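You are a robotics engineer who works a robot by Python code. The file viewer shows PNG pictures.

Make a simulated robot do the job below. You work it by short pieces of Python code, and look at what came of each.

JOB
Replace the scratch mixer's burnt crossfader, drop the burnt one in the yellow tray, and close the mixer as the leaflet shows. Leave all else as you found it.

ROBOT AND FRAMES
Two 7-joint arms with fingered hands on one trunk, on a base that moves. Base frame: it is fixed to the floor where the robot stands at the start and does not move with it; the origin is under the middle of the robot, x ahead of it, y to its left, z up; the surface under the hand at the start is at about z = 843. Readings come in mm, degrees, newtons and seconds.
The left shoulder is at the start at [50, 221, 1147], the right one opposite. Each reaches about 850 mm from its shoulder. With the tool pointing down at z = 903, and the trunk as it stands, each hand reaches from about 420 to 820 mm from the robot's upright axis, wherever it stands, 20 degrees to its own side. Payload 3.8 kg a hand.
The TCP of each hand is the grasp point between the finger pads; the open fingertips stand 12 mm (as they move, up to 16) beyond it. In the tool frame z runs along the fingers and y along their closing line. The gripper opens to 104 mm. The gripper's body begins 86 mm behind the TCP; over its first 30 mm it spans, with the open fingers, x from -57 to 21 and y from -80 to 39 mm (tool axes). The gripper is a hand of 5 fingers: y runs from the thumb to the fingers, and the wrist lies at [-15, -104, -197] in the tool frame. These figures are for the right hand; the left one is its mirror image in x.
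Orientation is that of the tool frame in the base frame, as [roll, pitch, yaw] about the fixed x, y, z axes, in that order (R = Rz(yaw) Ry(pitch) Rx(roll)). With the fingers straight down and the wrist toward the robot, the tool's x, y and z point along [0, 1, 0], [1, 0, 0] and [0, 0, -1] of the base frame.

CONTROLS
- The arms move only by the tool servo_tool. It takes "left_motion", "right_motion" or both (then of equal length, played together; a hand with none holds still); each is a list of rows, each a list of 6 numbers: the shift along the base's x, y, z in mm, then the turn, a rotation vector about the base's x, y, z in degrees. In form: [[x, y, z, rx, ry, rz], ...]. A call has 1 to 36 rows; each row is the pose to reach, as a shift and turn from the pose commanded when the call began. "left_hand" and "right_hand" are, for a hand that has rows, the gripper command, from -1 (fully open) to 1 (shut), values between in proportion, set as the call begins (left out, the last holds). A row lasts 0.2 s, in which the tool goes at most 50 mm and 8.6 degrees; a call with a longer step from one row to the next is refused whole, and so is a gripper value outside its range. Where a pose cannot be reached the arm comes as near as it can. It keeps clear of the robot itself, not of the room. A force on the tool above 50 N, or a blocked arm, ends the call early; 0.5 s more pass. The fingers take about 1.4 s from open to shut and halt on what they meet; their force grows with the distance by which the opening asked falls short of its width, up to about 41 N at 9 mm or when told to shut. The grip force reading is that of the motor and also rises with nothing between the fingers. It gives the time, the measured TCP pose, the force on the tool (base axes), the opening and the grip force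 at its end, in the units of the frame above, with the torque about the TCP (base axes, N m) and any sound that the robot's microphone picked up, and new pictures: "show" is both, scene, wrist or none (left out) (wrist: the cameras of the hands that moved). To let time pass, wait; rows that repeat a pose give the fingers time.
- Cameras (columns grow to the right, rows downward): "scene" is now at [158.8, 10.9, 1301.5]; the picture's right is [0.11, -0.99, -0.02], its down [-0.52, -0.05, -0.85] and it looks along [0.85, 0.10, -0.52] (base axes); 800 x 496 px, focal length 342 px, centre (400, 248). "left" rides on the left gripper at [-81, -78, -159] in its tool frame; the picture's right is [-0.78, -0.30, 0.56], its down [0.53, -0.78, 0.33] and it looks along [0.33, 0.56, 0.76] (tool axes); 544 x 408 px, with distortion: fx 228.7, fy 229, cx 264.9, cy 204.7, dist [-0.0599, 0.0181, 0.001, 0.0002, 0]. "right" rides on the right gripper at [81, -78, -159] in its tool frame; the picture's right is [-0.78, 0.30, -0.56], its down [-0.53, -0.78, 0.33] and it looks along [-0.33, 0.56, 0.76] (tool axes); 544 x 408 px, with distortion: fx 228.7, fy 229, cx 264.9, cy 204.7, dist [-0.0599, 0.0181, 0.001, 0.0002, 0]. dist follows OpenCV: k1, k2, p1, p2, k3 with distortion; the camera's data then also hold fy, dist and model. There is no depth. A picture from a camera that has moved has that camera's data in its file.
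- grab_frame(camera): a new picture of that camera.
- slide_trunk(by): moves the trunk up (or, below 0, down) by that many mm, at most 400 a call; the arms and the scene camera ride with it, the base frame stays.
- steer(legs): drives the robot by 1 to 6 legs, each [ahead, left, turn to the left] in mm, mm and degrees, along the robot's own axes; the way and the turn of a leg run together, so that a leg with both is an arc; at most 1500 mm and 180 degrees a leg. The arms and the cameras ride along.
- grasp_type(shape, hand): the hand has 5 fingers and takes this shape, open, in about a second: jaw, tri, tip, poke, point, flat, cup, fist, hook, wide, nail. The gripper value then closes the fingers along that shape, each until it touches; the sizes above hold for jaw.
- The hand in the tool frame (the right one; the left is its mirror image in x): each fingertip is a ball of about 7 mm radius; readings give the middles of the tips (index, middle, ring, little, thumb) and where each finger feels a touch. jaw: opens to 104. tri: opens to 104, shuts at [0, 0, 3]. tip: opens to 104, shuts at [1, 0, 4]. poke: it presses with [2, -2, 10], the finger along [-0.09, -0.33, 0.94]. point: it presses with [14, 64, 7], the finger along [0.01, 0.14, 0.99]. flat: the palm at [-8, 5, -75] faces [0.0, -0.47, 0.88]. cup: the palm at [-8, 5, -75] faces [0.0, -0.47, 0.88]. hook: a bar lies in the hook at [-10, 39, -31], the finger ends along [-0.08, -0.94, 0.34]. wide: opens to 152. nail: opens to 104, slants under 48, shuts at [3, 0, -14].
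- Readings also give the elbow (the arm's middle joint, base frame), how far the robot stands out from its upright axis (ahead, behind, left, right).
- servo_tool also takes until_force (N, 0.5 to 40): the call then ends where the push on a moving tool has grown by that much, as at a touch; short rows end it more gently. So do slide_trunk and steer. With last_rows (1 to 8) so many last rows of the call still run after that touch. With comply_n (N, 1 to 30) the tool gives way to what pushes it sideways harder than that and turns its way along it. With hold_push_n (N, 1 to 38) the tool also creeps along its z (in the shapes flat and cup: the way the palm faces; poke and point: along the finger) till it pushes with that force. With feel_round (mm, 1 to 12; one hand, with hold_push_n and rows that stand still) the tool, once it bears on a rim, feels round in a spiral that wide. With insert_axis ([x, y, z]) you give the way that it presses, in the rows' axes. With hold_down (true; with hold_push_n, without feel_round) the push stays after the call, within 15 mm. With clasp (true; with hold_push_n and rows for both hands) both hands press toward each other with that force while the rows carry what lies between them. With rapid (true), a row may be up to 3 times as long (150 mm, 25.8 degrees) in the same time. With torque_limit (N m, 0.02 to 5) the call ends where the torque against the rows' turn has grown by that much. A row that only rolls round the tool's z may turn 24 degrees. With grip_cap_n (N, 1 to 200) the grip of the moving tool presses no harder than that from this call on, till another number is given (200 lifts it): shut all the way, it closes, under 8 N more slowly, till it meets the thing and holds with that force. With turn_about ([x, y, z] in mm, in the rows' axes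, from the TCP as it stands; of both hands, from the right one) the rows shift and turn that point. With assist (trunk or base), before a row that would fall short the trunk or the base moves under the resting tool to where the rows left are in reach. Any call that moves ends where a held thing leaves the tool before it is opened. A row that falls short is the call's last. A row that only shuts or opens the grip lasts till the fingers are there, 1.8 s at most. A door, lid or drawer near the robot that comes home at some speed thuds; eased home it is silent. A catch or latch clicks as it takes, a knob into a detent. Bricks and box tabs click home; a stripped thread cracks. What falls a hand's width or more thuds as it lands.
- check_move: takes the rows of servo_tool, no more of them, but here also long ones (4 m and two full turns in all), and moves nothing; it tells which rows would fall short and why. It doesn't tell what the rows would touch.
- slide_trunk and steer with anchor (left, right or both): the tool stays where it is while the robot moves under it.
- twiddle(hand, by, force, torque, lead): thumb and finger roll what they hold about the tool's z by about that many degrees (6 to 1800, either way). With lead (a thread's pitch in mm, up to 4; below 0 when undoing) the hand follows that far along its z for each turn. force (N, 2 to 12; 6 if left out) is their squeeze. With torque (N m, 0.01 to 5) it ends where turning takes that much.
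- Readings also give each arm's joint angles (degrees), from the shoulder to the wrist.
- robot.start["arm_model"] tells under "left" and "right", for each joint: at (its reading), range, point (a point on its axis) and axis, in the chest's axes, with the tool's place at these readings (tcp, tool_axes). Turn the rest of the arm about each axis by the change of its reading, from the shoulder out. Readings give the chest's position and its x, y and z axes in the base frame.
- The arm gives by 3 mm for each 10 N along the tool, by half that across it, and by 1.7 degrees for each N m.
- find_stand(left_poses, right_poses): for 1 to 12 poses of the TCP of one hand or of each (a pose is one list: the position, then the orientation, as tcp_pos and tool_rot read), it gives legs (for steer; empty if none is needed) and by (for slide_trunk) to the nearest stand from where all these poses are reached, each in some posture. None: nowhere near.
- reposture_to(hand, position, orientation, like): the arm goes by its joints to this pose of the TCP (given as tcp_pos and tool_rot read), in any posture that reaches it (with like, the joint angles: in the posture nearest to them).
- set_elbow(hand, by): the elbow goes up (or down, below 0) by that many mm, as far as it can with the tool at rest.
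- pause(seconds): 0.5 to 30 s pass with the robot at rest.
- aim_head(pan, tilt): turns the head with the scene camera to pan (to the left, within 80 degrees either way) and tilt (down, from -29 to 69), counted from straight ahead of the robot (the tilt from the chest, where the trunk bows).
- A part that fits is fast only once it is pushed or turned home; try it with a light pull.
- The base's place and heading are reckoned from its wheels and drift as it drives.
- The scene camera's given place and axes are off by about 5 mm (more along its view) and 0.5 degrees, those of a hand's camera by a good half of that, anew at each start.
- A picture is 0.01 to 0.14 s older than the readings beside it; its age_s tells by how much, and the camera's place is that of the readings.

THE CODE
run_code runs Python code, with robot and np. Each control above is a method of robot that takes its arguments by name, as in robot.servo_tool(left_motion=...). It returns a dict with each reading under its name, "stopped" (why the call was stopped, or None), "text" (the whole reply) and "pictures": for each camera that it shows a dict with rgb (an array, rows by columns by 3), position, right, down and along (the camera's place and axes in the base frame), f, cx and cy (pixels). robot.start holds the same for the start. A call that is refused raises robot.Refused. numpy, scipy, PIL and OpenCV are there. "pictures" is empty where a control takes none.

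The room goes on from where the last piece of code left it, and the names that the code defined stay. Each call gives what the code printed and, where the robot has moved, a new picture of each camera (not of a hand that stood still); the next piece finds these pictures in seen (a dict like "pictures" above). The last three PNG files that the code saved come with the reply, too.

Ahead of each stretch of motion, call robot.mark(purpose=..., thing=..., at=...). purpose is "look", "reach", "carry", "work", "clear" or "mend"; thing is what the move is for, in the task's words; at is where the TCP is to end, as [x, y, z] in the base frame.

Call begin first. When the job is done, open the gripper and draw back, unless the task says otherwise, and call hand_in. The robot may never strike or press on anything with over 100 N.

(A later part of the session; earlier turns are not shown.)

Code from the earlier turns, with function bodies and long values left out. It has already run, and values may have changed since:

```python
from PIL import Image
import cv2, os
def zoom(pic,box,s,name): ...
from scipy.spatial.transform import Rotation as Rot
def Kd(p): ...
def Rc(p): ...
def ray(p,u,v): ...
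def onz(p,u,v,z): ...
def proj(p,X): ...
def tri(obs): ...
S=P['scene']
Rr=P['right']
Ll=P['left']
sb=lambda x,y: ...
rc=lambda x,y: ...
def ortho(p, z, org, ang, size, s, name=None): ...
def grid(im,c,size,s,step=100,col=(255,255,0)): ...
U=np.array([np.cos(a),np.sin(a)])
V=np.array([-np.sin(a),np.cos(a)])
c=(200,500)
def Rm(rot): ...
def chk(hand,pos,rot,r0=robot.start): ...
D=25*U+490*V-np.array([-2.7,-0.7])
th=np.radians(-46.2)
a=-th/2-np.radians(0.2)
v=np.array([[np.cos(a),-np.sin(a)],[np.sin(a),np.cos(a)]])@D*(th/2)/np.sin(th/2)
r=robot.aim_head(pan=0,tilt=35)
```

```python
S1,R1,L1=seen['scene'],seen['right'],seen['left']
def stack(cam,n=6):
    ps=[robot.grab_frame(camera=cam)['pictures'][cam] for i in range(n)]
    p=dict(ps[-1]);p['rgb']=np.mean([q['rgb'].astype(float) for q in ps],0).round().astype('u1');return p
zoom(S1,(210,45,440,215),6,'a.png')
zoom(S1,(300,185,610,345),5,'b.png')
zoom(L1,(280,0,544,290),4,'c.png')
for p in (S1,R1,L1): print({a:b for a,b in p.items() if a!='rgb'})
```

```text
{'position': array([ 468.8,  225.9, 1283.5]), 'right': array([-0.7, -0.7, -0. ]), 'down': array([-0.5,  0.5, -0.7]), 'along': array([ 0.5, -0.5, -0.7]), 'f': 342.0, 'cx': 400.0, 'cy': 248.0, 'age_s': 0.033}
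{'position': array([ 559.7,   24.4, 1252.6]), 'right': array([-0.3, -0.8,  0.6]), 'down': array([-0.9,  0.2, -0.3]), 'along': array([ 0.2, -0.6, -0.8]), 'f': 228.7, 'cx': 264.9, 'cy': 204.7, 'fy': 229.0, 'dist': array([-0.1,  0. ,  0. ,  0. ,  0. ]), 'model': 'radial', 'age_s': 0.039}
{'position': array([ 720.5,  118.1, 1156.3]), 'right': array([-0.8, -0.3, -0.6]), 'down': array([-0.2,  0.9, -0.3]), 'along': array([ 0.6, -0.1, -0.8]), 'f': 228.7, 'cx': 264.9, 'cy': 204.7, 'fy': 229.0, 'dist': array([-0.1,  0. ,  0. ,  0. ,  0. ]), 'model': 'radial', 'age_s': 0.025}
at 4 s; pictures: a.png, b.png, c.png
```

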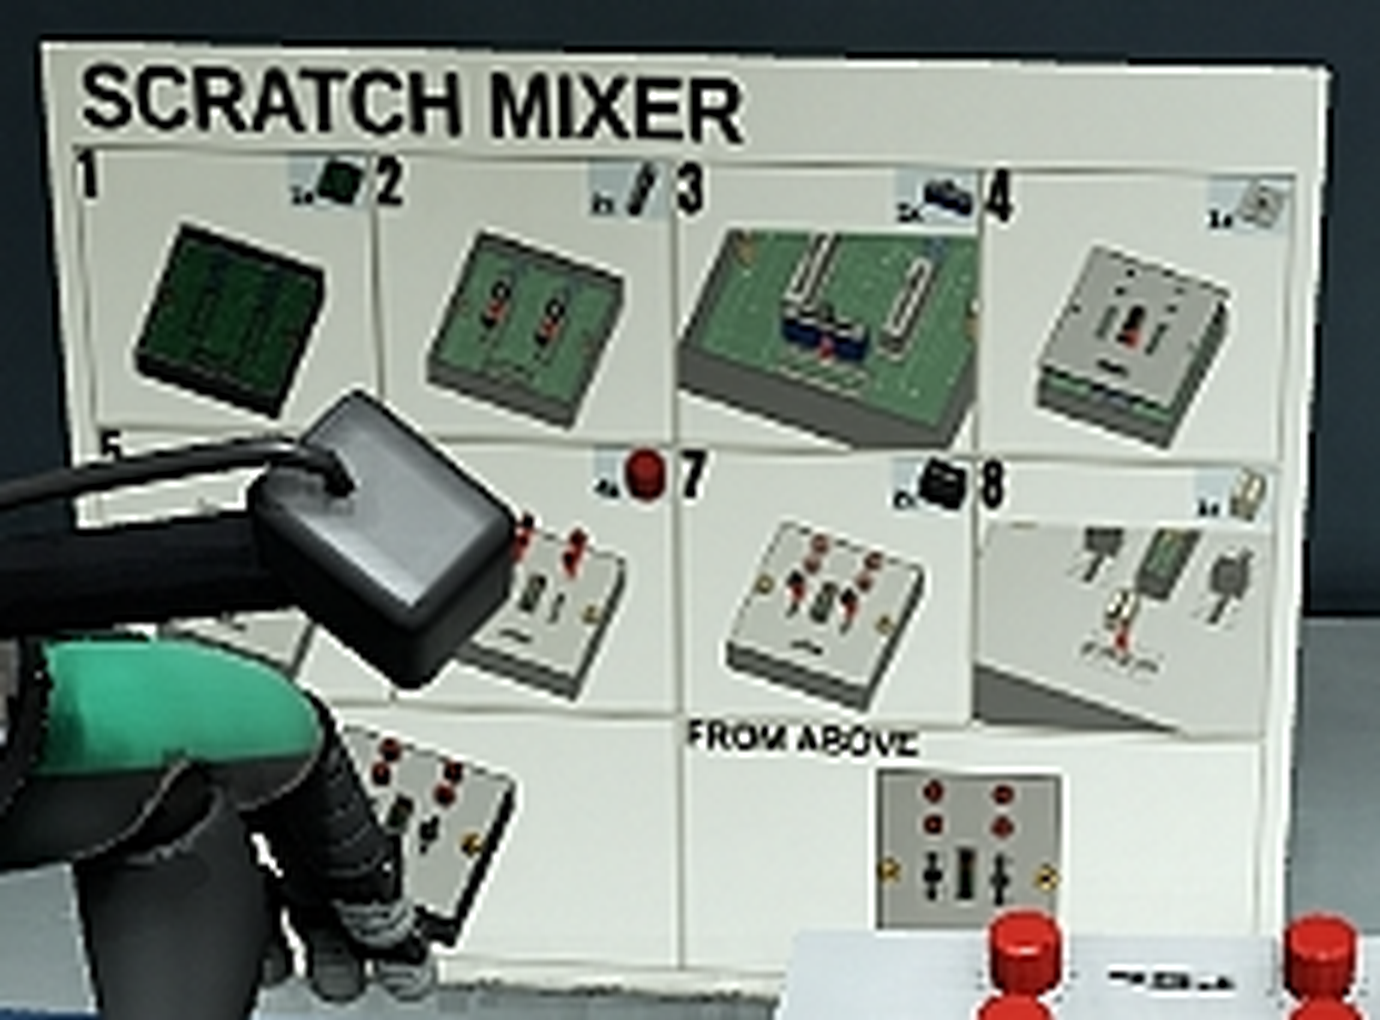

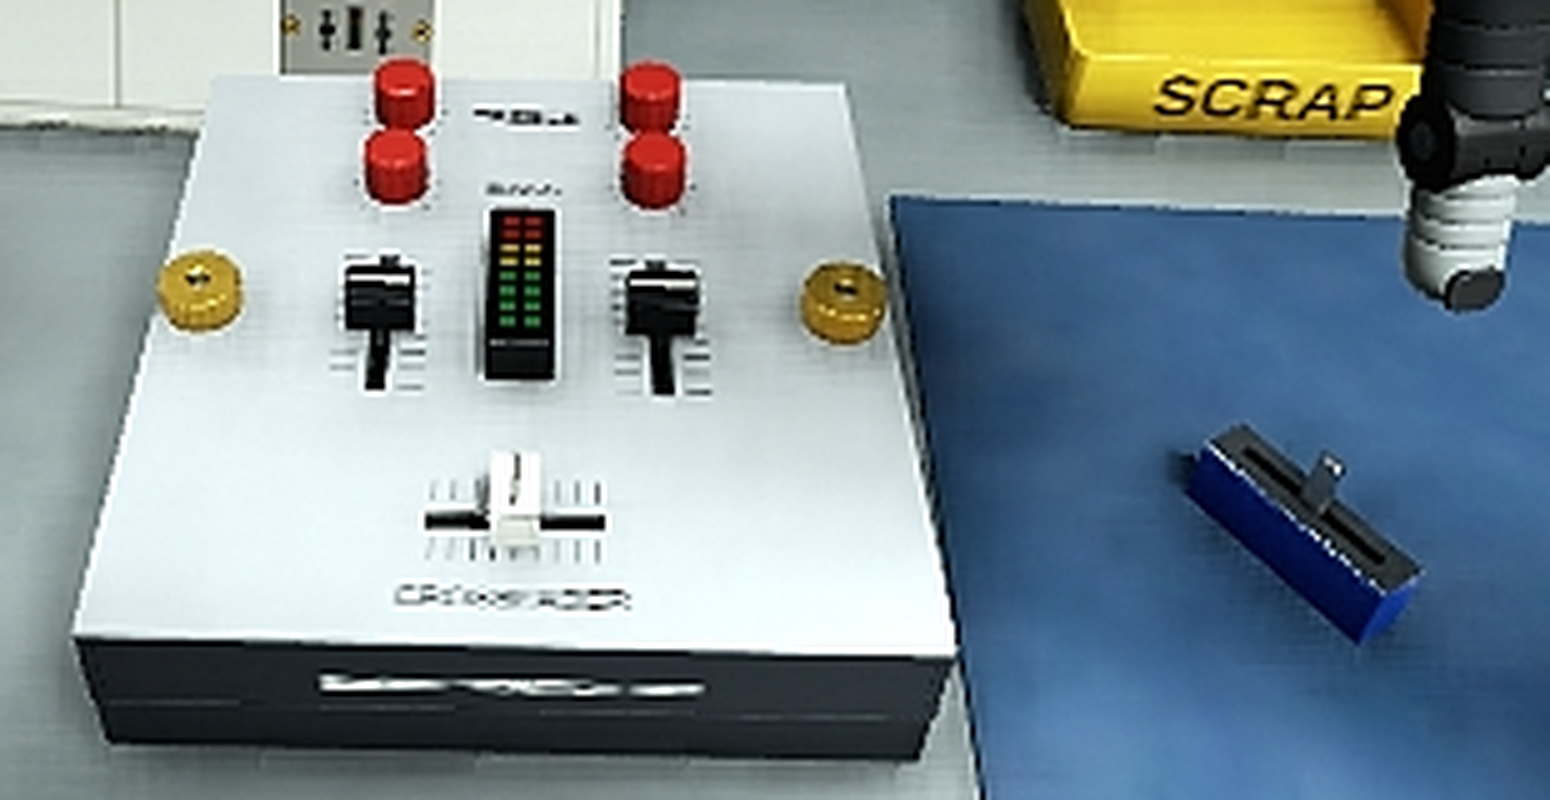

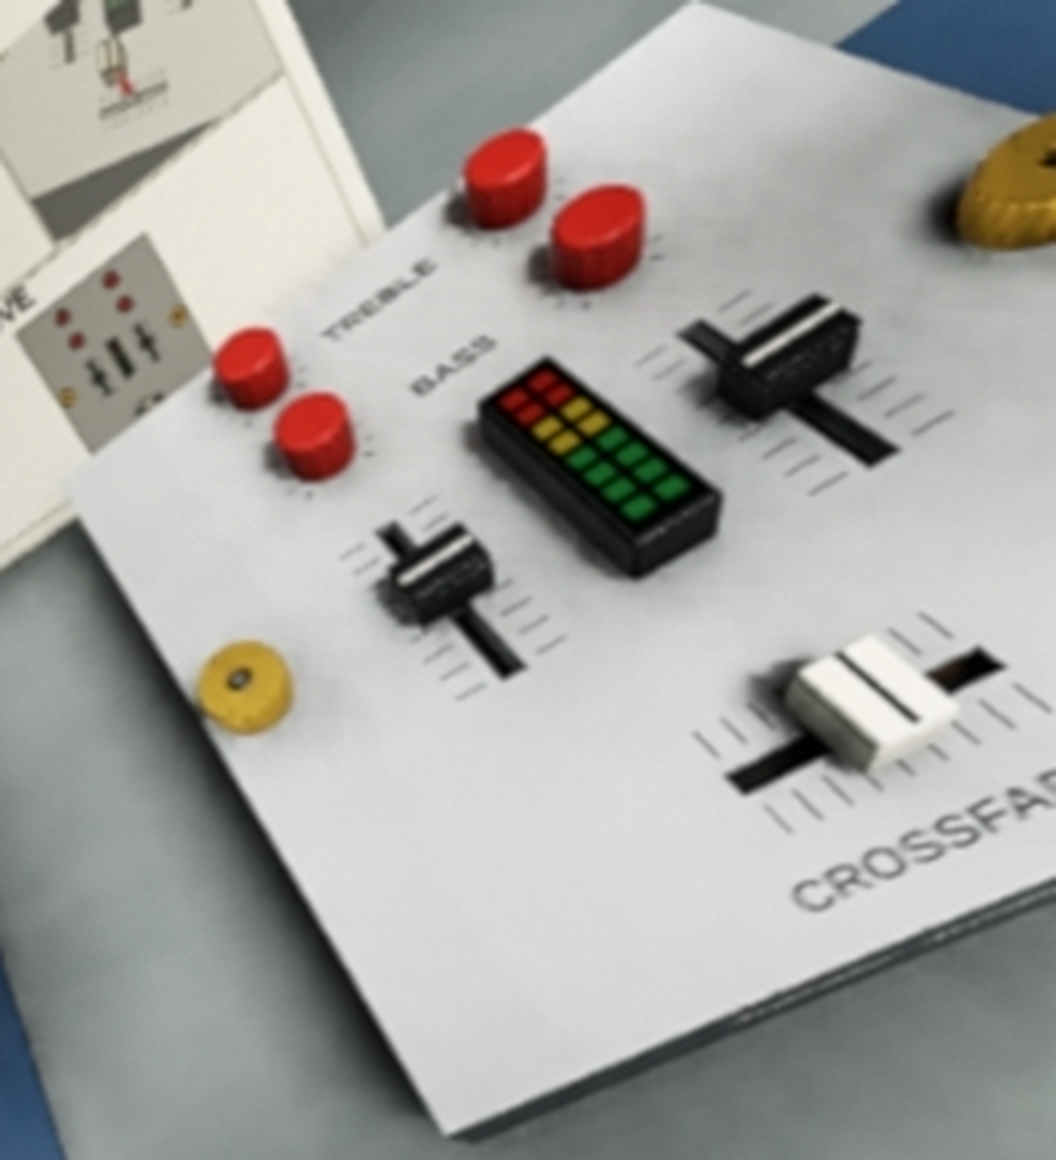

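```python
zoom(R1,(0,50,280,290),5,'a.png')
zoom(L1,(60,200,340,408),4,'b.png')
im=ortho(S1,897,(795,-65),-45.8,(320,320),3);im2=ortho(R1,897,(795,-65),-45.8,(320,320),3)
Image.fromarray(np.hstack([im,im2])).save('c.png')
```

```text
at 4 s; pictures: a.png, b.png, c.png
```

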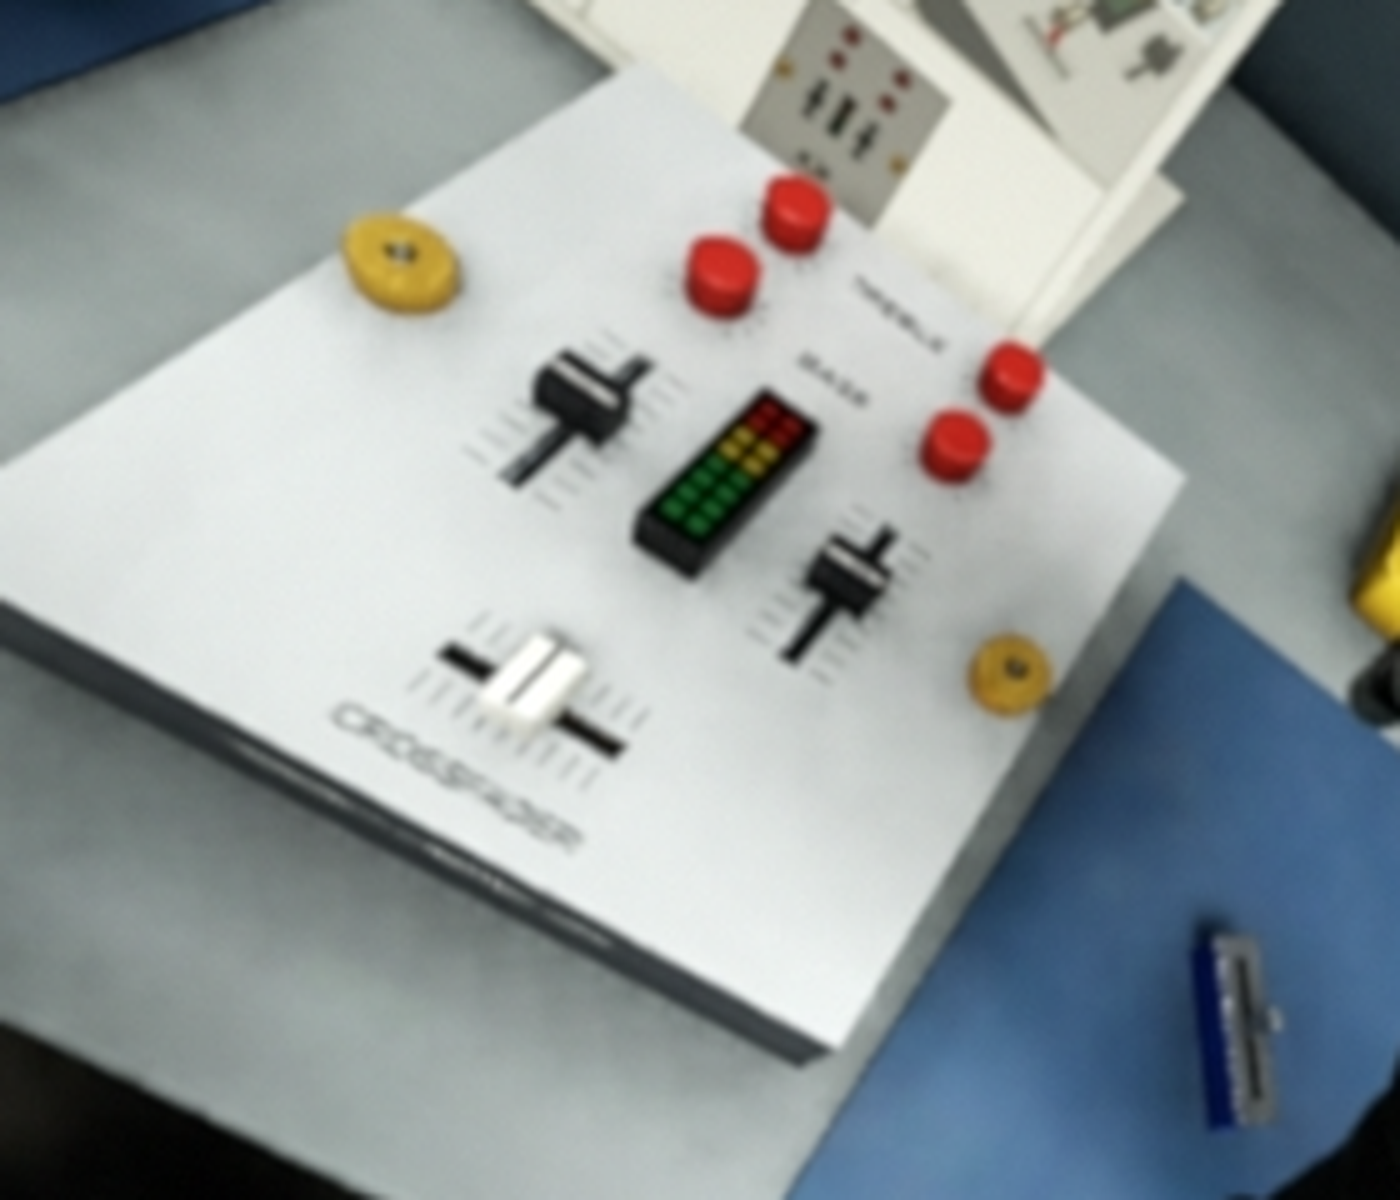

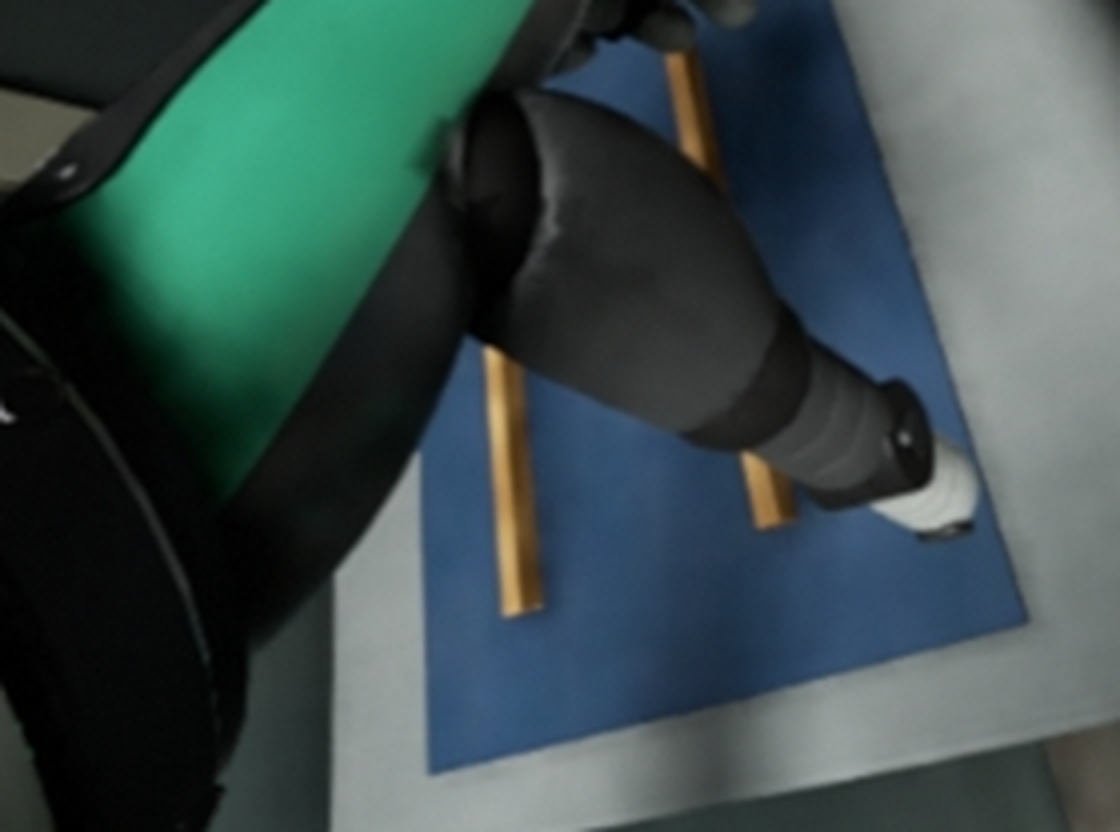

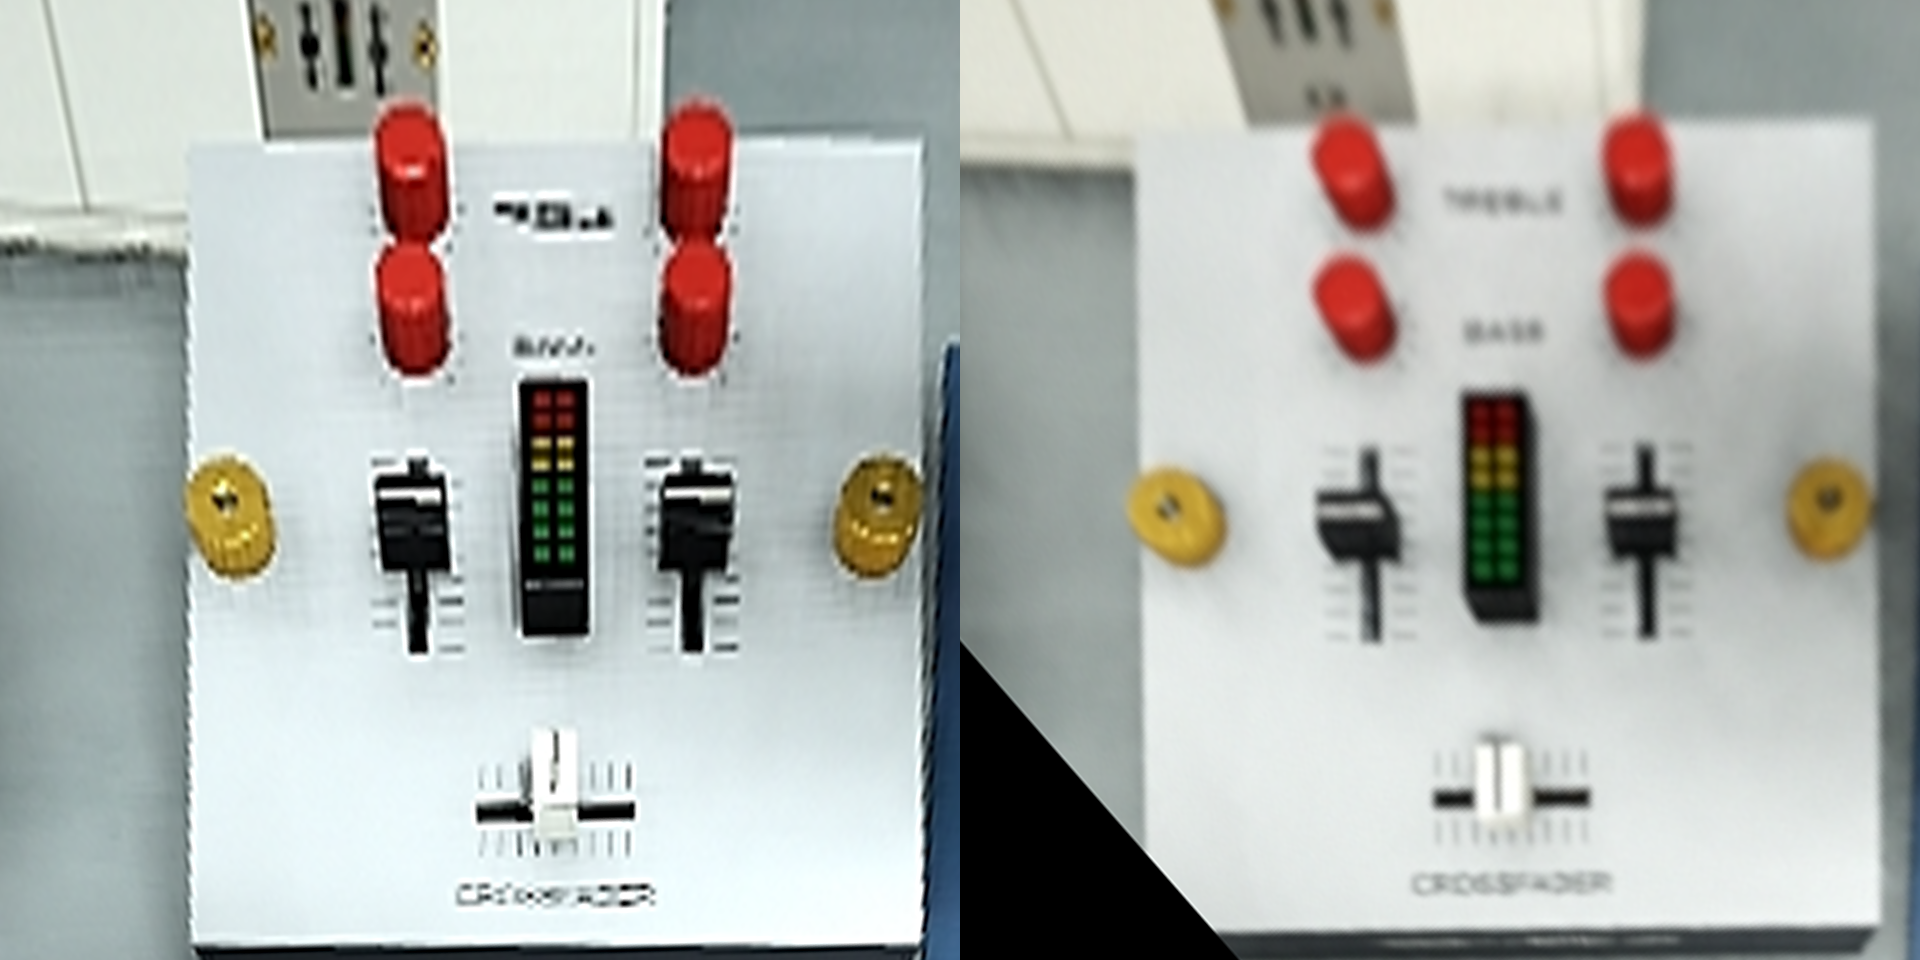

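```python
from scipy.optimize import least_squares
def zc(x0,y0,s): return lambda x,y:(x0+x/s-0.5,y0+y/s-0.5)
OBS=[] # (camname,pic,{name:uv})
def addobs(cam,p,f,d): OBS.append((cam,p,{k:f(*v) for k,v in d.items()}))
addobs('scene',S1,zc(300,185,5),dict(FL=(75,634),FR=(955,657),BL=(213,77),BR=(846,87),sLn=(376,389),sRn=(663,394),sLf=(389,257),sRf=(657,262),cL=(425,521),cR=(606,523),kBL=(404,77),kBR=(651,81),kFL=(395,146),kFR=(654,150),nL=(198,277),nR=(847,288),bL=(380,279),bR=(664,284),w=(515,480),mBL=(490,209),mBR=(554,210),mFL=(486,341),mFR=(554,343)))
addobs('right',R1,zc(0,50,5),dict(FR=(835,1050),BR=(1186,479),BL=(634,60),sLn=(507,482),sLf=(648,361),sRn=(789,659),sRf=(890,529),cL=(443,651),cR=(623,752),kBL=(797,201),kFL=(722,262),kBR=(1014,367),kFR=(958,436),nL=(400,251),nR=(1016,668),bL=(586,380),bR=(855,565),w=(536,673),mBL=(769,387),mBR=(821,425),mFR=(694,553),mFL=(638,514)))
addobs('left',L1,zc(280,0,4),dict(FL=(448,1136),BL=(63,480),BR=(697,1),sLn=(513,673),sLf=(385,528),sRn=(884,458),sRf=(690,326),cL=(733,785),cR=(993,657),kBL=(247,354),kFL=(311,422),kBR=(505,162),kFR=(598,218),nL=(238,679),bL=(435,561),bR=(793,334),w=(878,686),mBL=(481,404),mBR=(548,357),mFR=(722,491),mFL=(635,541)))
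MP=dict(X=790,Y=-65,Z=897,yaw=-45.8,a=134,b=122,xs0=-33,xs1=33,yf=46,xc=-85,lc=26,xk1=66,xk2=110,hk=20,yn=106,xn=0,hs=15,xb=0,hb=20,yw=0,hw=20,xm0=-30,xm1=35,wm=11,hm=14)
def mpts(m):
    g=type('o',(),m);d={}
    for s,n in ((1,'L'),(-1,'R')):
        d['F'+n]=(-g.a,s*g.b,0);d['B'+n]=(g.a,s*g.b,0);d['s'+n+'n']=(g.xs0,s*g.yf,0);d['s'+n+'f']=(g.xs1,s*g.yf,0)
        d['c'+n]=(g.xc,s*g.lc,0);d['kB'+n]=(g.xk2,s*g.yf,g.hk);d['kF'+n]=(g.xk1,s*g.yf,g.hk);d['n'+n]=(g.xn,s*g.yn,g.hs)
        d['b'+n]=(g.xb,s*g.yf,g.hb);d['mB'+n]=(g.xm1,s*g.wm,g.hm);d['mF'+n]=(g.xm0,s*g.wm,g.hm)
    d['w']=(g.xc,g.yw,g.hw)
    return d
def M2B(q,m=None):
    m=m or MP
    return Rot.from_euler('z',m['yaw'],degrees=True).apply(np.array(q,float))+np.array([m['X'],m['Y'],m['Z']])
def B2M(q,m=None):
    m=m or MP
    return Rot.from_euler('z',-m['yaw'],degrees=True).apply(np.array(q,float)-np.array([m['X'],m['Y'],m['Z']]))
CE={k:np.zeros(6) for k in ('scene','left','right')}
def cor(p,cam,e=None):
    e=CE[cam] if e is None else e
    R=Rc(p);u,_,vt=np.linalg.svd(R);R=u@vt
    q=dict(p);q['position']=np.array(p['position'])+R@e[:3];R2=R@Rot.from_rotvec(e[3:],degrees=True).as_matrix()
    q['right'],q['down'],q['along']=R2.T;return q
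def fit(verbose=True):
    global MP
    keys=list(MP);cams=list(CE)
    x0=np.r_[[MP[k] for k in keys],np.concatenate([CE[c] for c in cams])]
    def un(x): return dict(zip(keys,x)),{c:x[len(keys)+6*i:len(keys)+6*i+6] for i,c in enumerate(cams)}
    def res(x):
        m,ce=un(x);d=mpts(m);o=[]
        for cam,p,ob in OBS:
            q=cor(p,cam,ce[cam]);uv=proj(q,M2B([d[k] for k in ob],m));o.append((uv-np.array(list(ob.values()))).ravel()/0.5)
        o.append(ce['scene']/np.array([3,3,5,.4,.4,.4]))
        for c in ('left','right'):o.append(ce[c]/np.array([1.7,1.7,2.5,.25,.25,.25]))
        return np.concatenate(o)
    s=least_squares(res,x0,loss='soft_l1');m,ce=un(s.x);MP=m;CE.update(ce)
    sd=np.sqrt(np.diag(np.linalg.inv(s.jac.T@s.jac)))
    if verbose:
        print({k:(round(float(v),2),round(float(e),2)) for (k,v),e in zip(m.items(),sd)});print({k:np.round(v,2).tolist() for k,v in ce.items()});print('rms px',np.sqrt(np.mean(s.fun**2))*0.5)
fit()
```

```text
{'X': (758.45, 3.78), 'Y': (-63.54, 3.7), 'Z': (903.47, 7.37), 'yaw': (-45.4, 0.22), 'a': (129.88, 2.45), 'b': (119.64, 2.19), 'xs0': (-34.94, 0.82), 'xs1': (27.42, 0.74), 'yf': (45.05, 0.83), 'xc': (-86.97, 1.69), 'lc': (25.91, 0.52), 'xk1': (64.06, 1.44), 'xk2': (105.89, 2.17), 'hk': (17.59, 0.82), 'yn': (104.36, 1.96), 'xn': (1.73, 1.13), 'hs': (12.6, 1.36), 'xb': (-3.83, 0.73), 'hb': (18.34, 0.8), 'yw': (-0.09, 0.38), 'hw': (18.64, 0.96), 'xm0': (-30.06, 0.87), 'xm1': (32.68, 0.95), 'wm': (9.94, 0.28), 'hm': (17.62, 0.75)}
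{'scene': [1.19, -4.66, 1.64, -0.34, -0.1, -0.21], 'left': [-0.43, -0.58, 3.24, -0.02, -0.13, -0.17], 'right': [-0.68, 2.52, -2.59, -0.45, -0.1, 0.13]}
rms px 0.3383052429442625
at 4 s; pictures: none, as the robot has not moved
```

```python
from scipy.spatial.transform import Slerp
LAST=[r]
def pose(hand,r=None):
    r=r or LAST[0];return np.array(r[hand+'_tcp_pos'],float),Rm(r[hand+'_tool_rot'])
CMD={h:pose(h) for h in ('left','right')}
def RT(yaw=0): return Rm([180,0,90+MP['yaw']+yaw])
def gv(gap): return float(np.clip(1-2*gap/104,-1,1))
def curve(p0,R0,wps,rad=25):
    pts=[p0]+[np.array(w[0],float) for w in wps];Rs=[R0]+[w[1] for w in wps]
    kn=[0]
    for i in range(1,len(pts)):
        kn.append(kn[-1]+max(np.linalg.norm(pts[i]-pts[i-1]),np.degrees((Rs[i]*Rs[i-1].inv()).magnitude())*50/8.6,1e-3))
    kn=np.array(kn);pts=np.array(pts);sl=Slerp(kn,Rot.concatenate(Rs))
    lin=lambda s:np.array([np.interp(s,kn,pts[:,k]) for k in range(3)])
    def f(s):
        s=min(max(s,0),kn[-1]);p=lin(s)
        for i in range(1,len(kn)-1):
            w=min(rad,(kn[i]-kn[i-1])*0.5,(kn[i+1]-kn[i])*0.5)
            if abs(s-kn[i])<w:
                t=(s-kn[i]+w)/(2*w);p=(1-t)**2*lin(kn[i]-w)+2*t*(1-t)*pts[i]+t*t*lin(kn[i]+w)
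        return p,sl(s)
    return f,kn[-1]
def prof(L,v,v0=None,v1=None,acc=14,n=None):
    v0=v0 or 6;v1=v1 or 5
    s=np.linspace(0,L,400);sp=np.minimum(v,np.minimum(np.sqrt(v0**2+2*acc*s),np.sqrt(v1**2+2*acc*(L-s))))
    t=np.r_[0,np.cumsum(np.diff(s)/(0.5*(sp[1:]+sp[:-1])))]
    n=n or max(1,int(np.ceil(t[-1])))
    return np.interp(np.arange(1,n+1)/n*t[-1],t,s)
def mkrows(hand,wps,v=42,rad=25,n=None,v0=None,v1=None,acc=14):
    p0,R0=CMD[hand];f,L=curve(p0,R0,wps,rad);rows=[]
    for s in prof(L,v,v0,v1,acc,n):
        p,R=f(s);rows.append([float(x) for x in np.r_[p-p0,(R*R0.inv()).as_rotvec(degrees=True)]])
    return rows
def brief(r,hands=('right',)):
    for h in hands:
        p,R=pose(h,r);e=(R*RT(0).inv()).as_rotvec(degrees=True);e=Rot.from_euler('z',-MP['yaw'],degrees=True).apply(e)
        F=Rot.from_euler('z',-MP['yaw'],degrees=True).apply(r[h+'_wrist_force'])
        print(f"t{r['clock']} {h} M{np.round(B2M(p),1)} rot{np.round(e,1)} dcmd{np.round(B2M(p)-B2M(CMD[h][0]),1)} F{np.round(F,1)} T{r[h+'_ft_torque']} gap{r[h+'_finger_gap']} ff{r[h+'_finger_force']}",'STOP '+str(r['stopped']) if r['stopped'] else '')
    known=('clock','left_','right_','trunk travel','robot x','stands out','chest','head pan')
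    for l in r['text'].split('\n'):
        if l.strip() and (not l.startswith(known) or any(k in l for k in ('touch','mean'))): print('   |',l)
def servo(rows,quiet=False,**kw):
    # rows: {hand:rows}
    r=robot.servo_tool(**{h+'_motion':v for h,v in rows.items()},**kw);LAST[0]=r
    for h,v in rows.items():
        if r['stopped'] or any(k in kw for k in ('hold_push_n','comply_n','assist')): CMD[h]=pose(h,r)
        else:
            p0,R0=CMD[h];CMD[h]=(p0+np.array(v[-1][:3]),Rot.from_rotvec(v[-1][3:],degrees=True)*R0)
    if not quiet: brief(r,list(rows))
    return r
def W(q,yaw=0): return (M2B(q),RT(yaw))
def mark(purpose,thing,p): robot.mark(purpose=purpose,thing=thing,at=[float(round(x,1)) for x in p])
def go(hand,wps,gap=None,v=42,rad=25,v0=None,v1=None,acc=14,hold=0,**kw):
    rows=mkrows(hand,wps,v,rad,None,v0,v1,acc);rows+= [rows[-1]]*hold
    if gap is not None: kw[hand+'_hand']=gv(gap)
    return servo({hand:rows},**kw)
rl=mkrows('left',[W((-20,315,90),-90)]);rr=mkrows('right',[W((-87,0,85),0)],n=len(rl))
print(len(rl),robot.check_move(left_motion=rl,right_motion=rr)['text'])
mark("reach","white crossfader cap",M2B((-87,0,14)))
r=robot.grasp_type(shape='tip',hand='right');LAST[0]=r;print(r['right_fingertips'])
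r=servo({'left':rl,'right':rr},right_hand=gv(38));print(r['text'])
```

```text
15 every row is in reach
left fingertips at the last pose, as now bent (base frame): [[922.0, 136.0, 991.0], [934.0, 124.0, 990.0], [945.0, 111.0, 994.0], [957.0, 102.0, 1013.0], [1010.0, 214.0, 992.0]]
right fingertips at the last pose, as now bent (base frame): [[742.0, -38.0, 986.0], [730.0, -51.0, 985.0], [718.0, -63.0, 989.0], [706.0, -72.0, 1008.0], [656.0, 41.0, 987.0]]
[[0.6, 57.5, 3.2], [-8.7, -2.8, -42.8], [-25.0, -7.0, -51.9], [-37.1, -7.9, -55.9], [0.1, -59.0, 2.1]]
t8.8 left M[-21.3 314.9  89.8] rot[ -0.2   0.3 -89.8] dcmd[-1.3 -0.1 -0.2] F[-0.8 -0.4 -0.2] T[-0.01, -0.01, 0.04] gap103.8 ff0.0 
t8.8 right M[-87.9   1.5  84.7] rot[-0.2  0.2  0.2] dcmd[-0.9  1.5 -0.3] F[ 0.7 -0.3  0.5] T[-0.02, 0.01, -0.03] gap35.5 ff0.0 
   | left joints allow a turn about the tool's z of: [40.0, -250.0]
   | right joints allow a turn about the tool's z of: [300.0, -60.0]
clock: 8.8
left_tcp_pos: [967.7, 172.7, 993.3]
left_tool_rot: [-179.9, 0.3, -45.2]
left_wrist_force: [-0.8, 0.3, -0.2]
left_ft_torque: [-0.01, -0.01, 0.04]
left_finger_gap: 103.8
left_finger_force: 0.0
left_shape: jaw
left_fingertips: [[-6.1, 57.9, 3.1], [10.5, 59.5, 4.1], [27.3, 60.1, -0.3], [42.7, 56.7, -18.9], [-0.3, -58.9, 1.7]]
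left_joint angles: [71.8, 44.7, -33.0, 66.7, 94.1, -107.0, -71.9]
left_elbow: [832.3, 450.3, 1071.2]
right_tcp_pos: [697.8, 0.1, 988.2]
right_tool_rot: [-179.8, 0.2, 44.8]
right_wrist_force: [0.3, -0.7, 0.5]
right_ft_torque: [-0.02, 0.01, -0.03]
right_finger_gap: 35.5
right_finger_force: 0.0
right_shape: tip
right_fingertips: [[-0.4, 25.6, 3.9], [-8.6, -4.7, -46.9], [-25.0, -7.2, -54.9], [-35.9, -7.6, -61.5], [0.6, -26.0, 3.7]]
right_joint angles: [87.4, 27.5, -73.1, 115.7, -131.1, 100.4, -101.2]
right_elbow: [355.8, -128.2, 1102.9]
left joints allow a turn about the tool's z of: [40.0, -250.0]
right joints allow a turn about the tool's z of: [300.0, -60.0]
trunk travel left (down, up): [-225.0, 231.0]
robot x, y, heading: [361.2, 330.0, -44.2]
stands out: [612.0, 327.0, 483.0, 390.0]
chest position: [368.3, 324.2, 1151.2]
chest axes: [[0.71, -0.6899, -0.1414], [0.6969, 0.7172, -0.0001], [0.1015, -0.0985, 0.99]]
head pan, tilt: [0.1, 35.0]
at 9 s; pictures: scene, right, left
```

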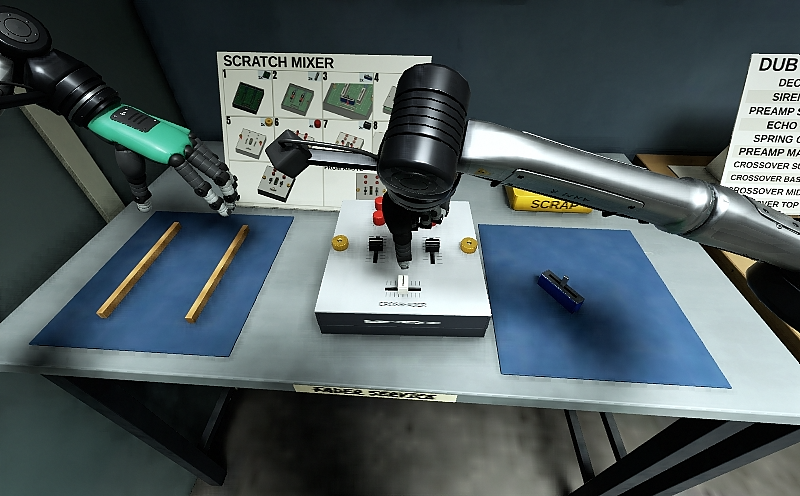

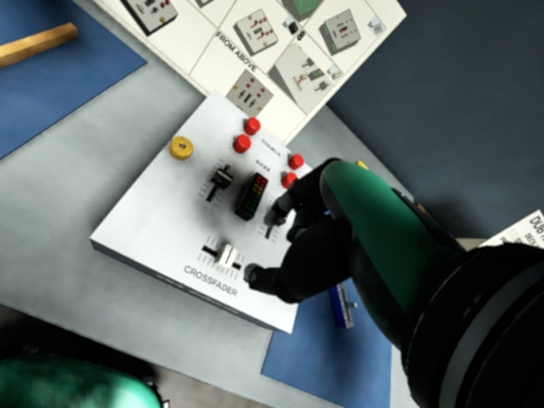

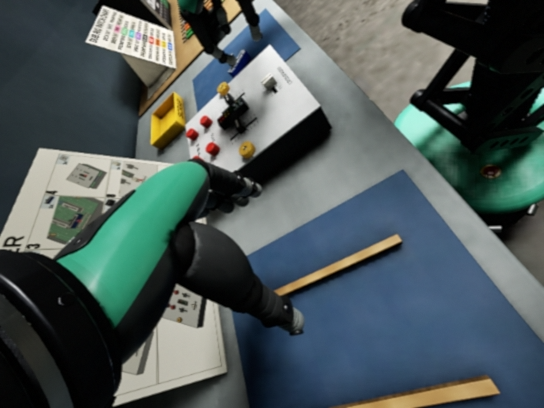

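```python
S2,R2,L2=seen['scene'],seen['right'],seen['left']
def over(p,cam,box,s,name,pts=None,lab=True):
    im=np.array(Image.fromarray(p['rgb']).crop(box).resize((int((box[2]-box[0])*s),int((box[3]-box[1])*s)),Image.BICUBIC))
    d=mpts(MP) if pts is None else pts
    if len(d):
        uv=proj(cor(p,cam),M2B(list(d.values())))
        for k,(u,v) in zip(d,uv):
            x,y=int(round((u+0.5-box[0])*s)),int(round((v+0.5-box[1])*s))
            cv2.circle(im,(x,y),2,(255,0,255),-1)
            if lab: cv2.putText(im,k,(x+14,y-14),0,0.4,(0,200,255),1)
    if name: Image.fromarray(im).save(name)
    return im
zoom(R2,(80,80,320,340),5,'a.png');zoom(L2,(170,30,340,180),7,'b.png');zoom(S2,(210,45,440,215),6,'c.png')
for p,c,f in ((R2,'right',(80,80,5)),(L2,'left',(170,30,7))):
    d=mpts(MP);uv=proj(cor(p,c),M2B(list(d.values())));print({k:(int((u+.5-f[0])*f[2]),int((v+.5-f[1])*f[2])) for k,(u,v) in zip(d,uv)})
```

```text
{'FL': (60, 787), 'BL': (676, 48), 'sLn': (646, 602), 'sLf': (746, 424), 'cL': (619, 830), 'kBL': (875, 217), 'kFL': (826, 304), 'nL': (519, 325), 'bL': (730, 477), 'mBL': (889, 457), 'mFL': (806, 640), 'FR': (1056, 1261), 'BR': (1224, 500), 'sRn': (936, 785), 'sRf': (998, 604), 'cR': (808, 934), 'kBR': (1095, 399), 'kFR': (1065, 491), 'nR': (1153, 767), 'bR': (1009, 671), 'mBR': (946, 499), 'mFR': (872, 683), 'w': (753, 871)}
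{'FL': (1060, 536), 'BL': (201, 1203), 'sLn': (611, 627), 'sLf': (430, 779), 'cL': (750, 450), 'kBL': (178, 924), 'kFL': (285, 830), 'nL': (527, 839), 'bL': (473, 662), 'mBL': (346, 676), 'mFL': (520, 521), 'FR': (708, 110), 'BR': (117, 671), 'sRn': (526, 450), 'sRf': (368, 593), 'cR': (689, 355), 'kBR': (145, 727), 'kFR': (239, 637), 'nR': (366, 409), 'bR': (403, 481), 'mBR': (334, 635), 'mFR': (502, 482), 'w': (679, 347)}
at 9 s; pictures: a.png, b.png, c.png
```

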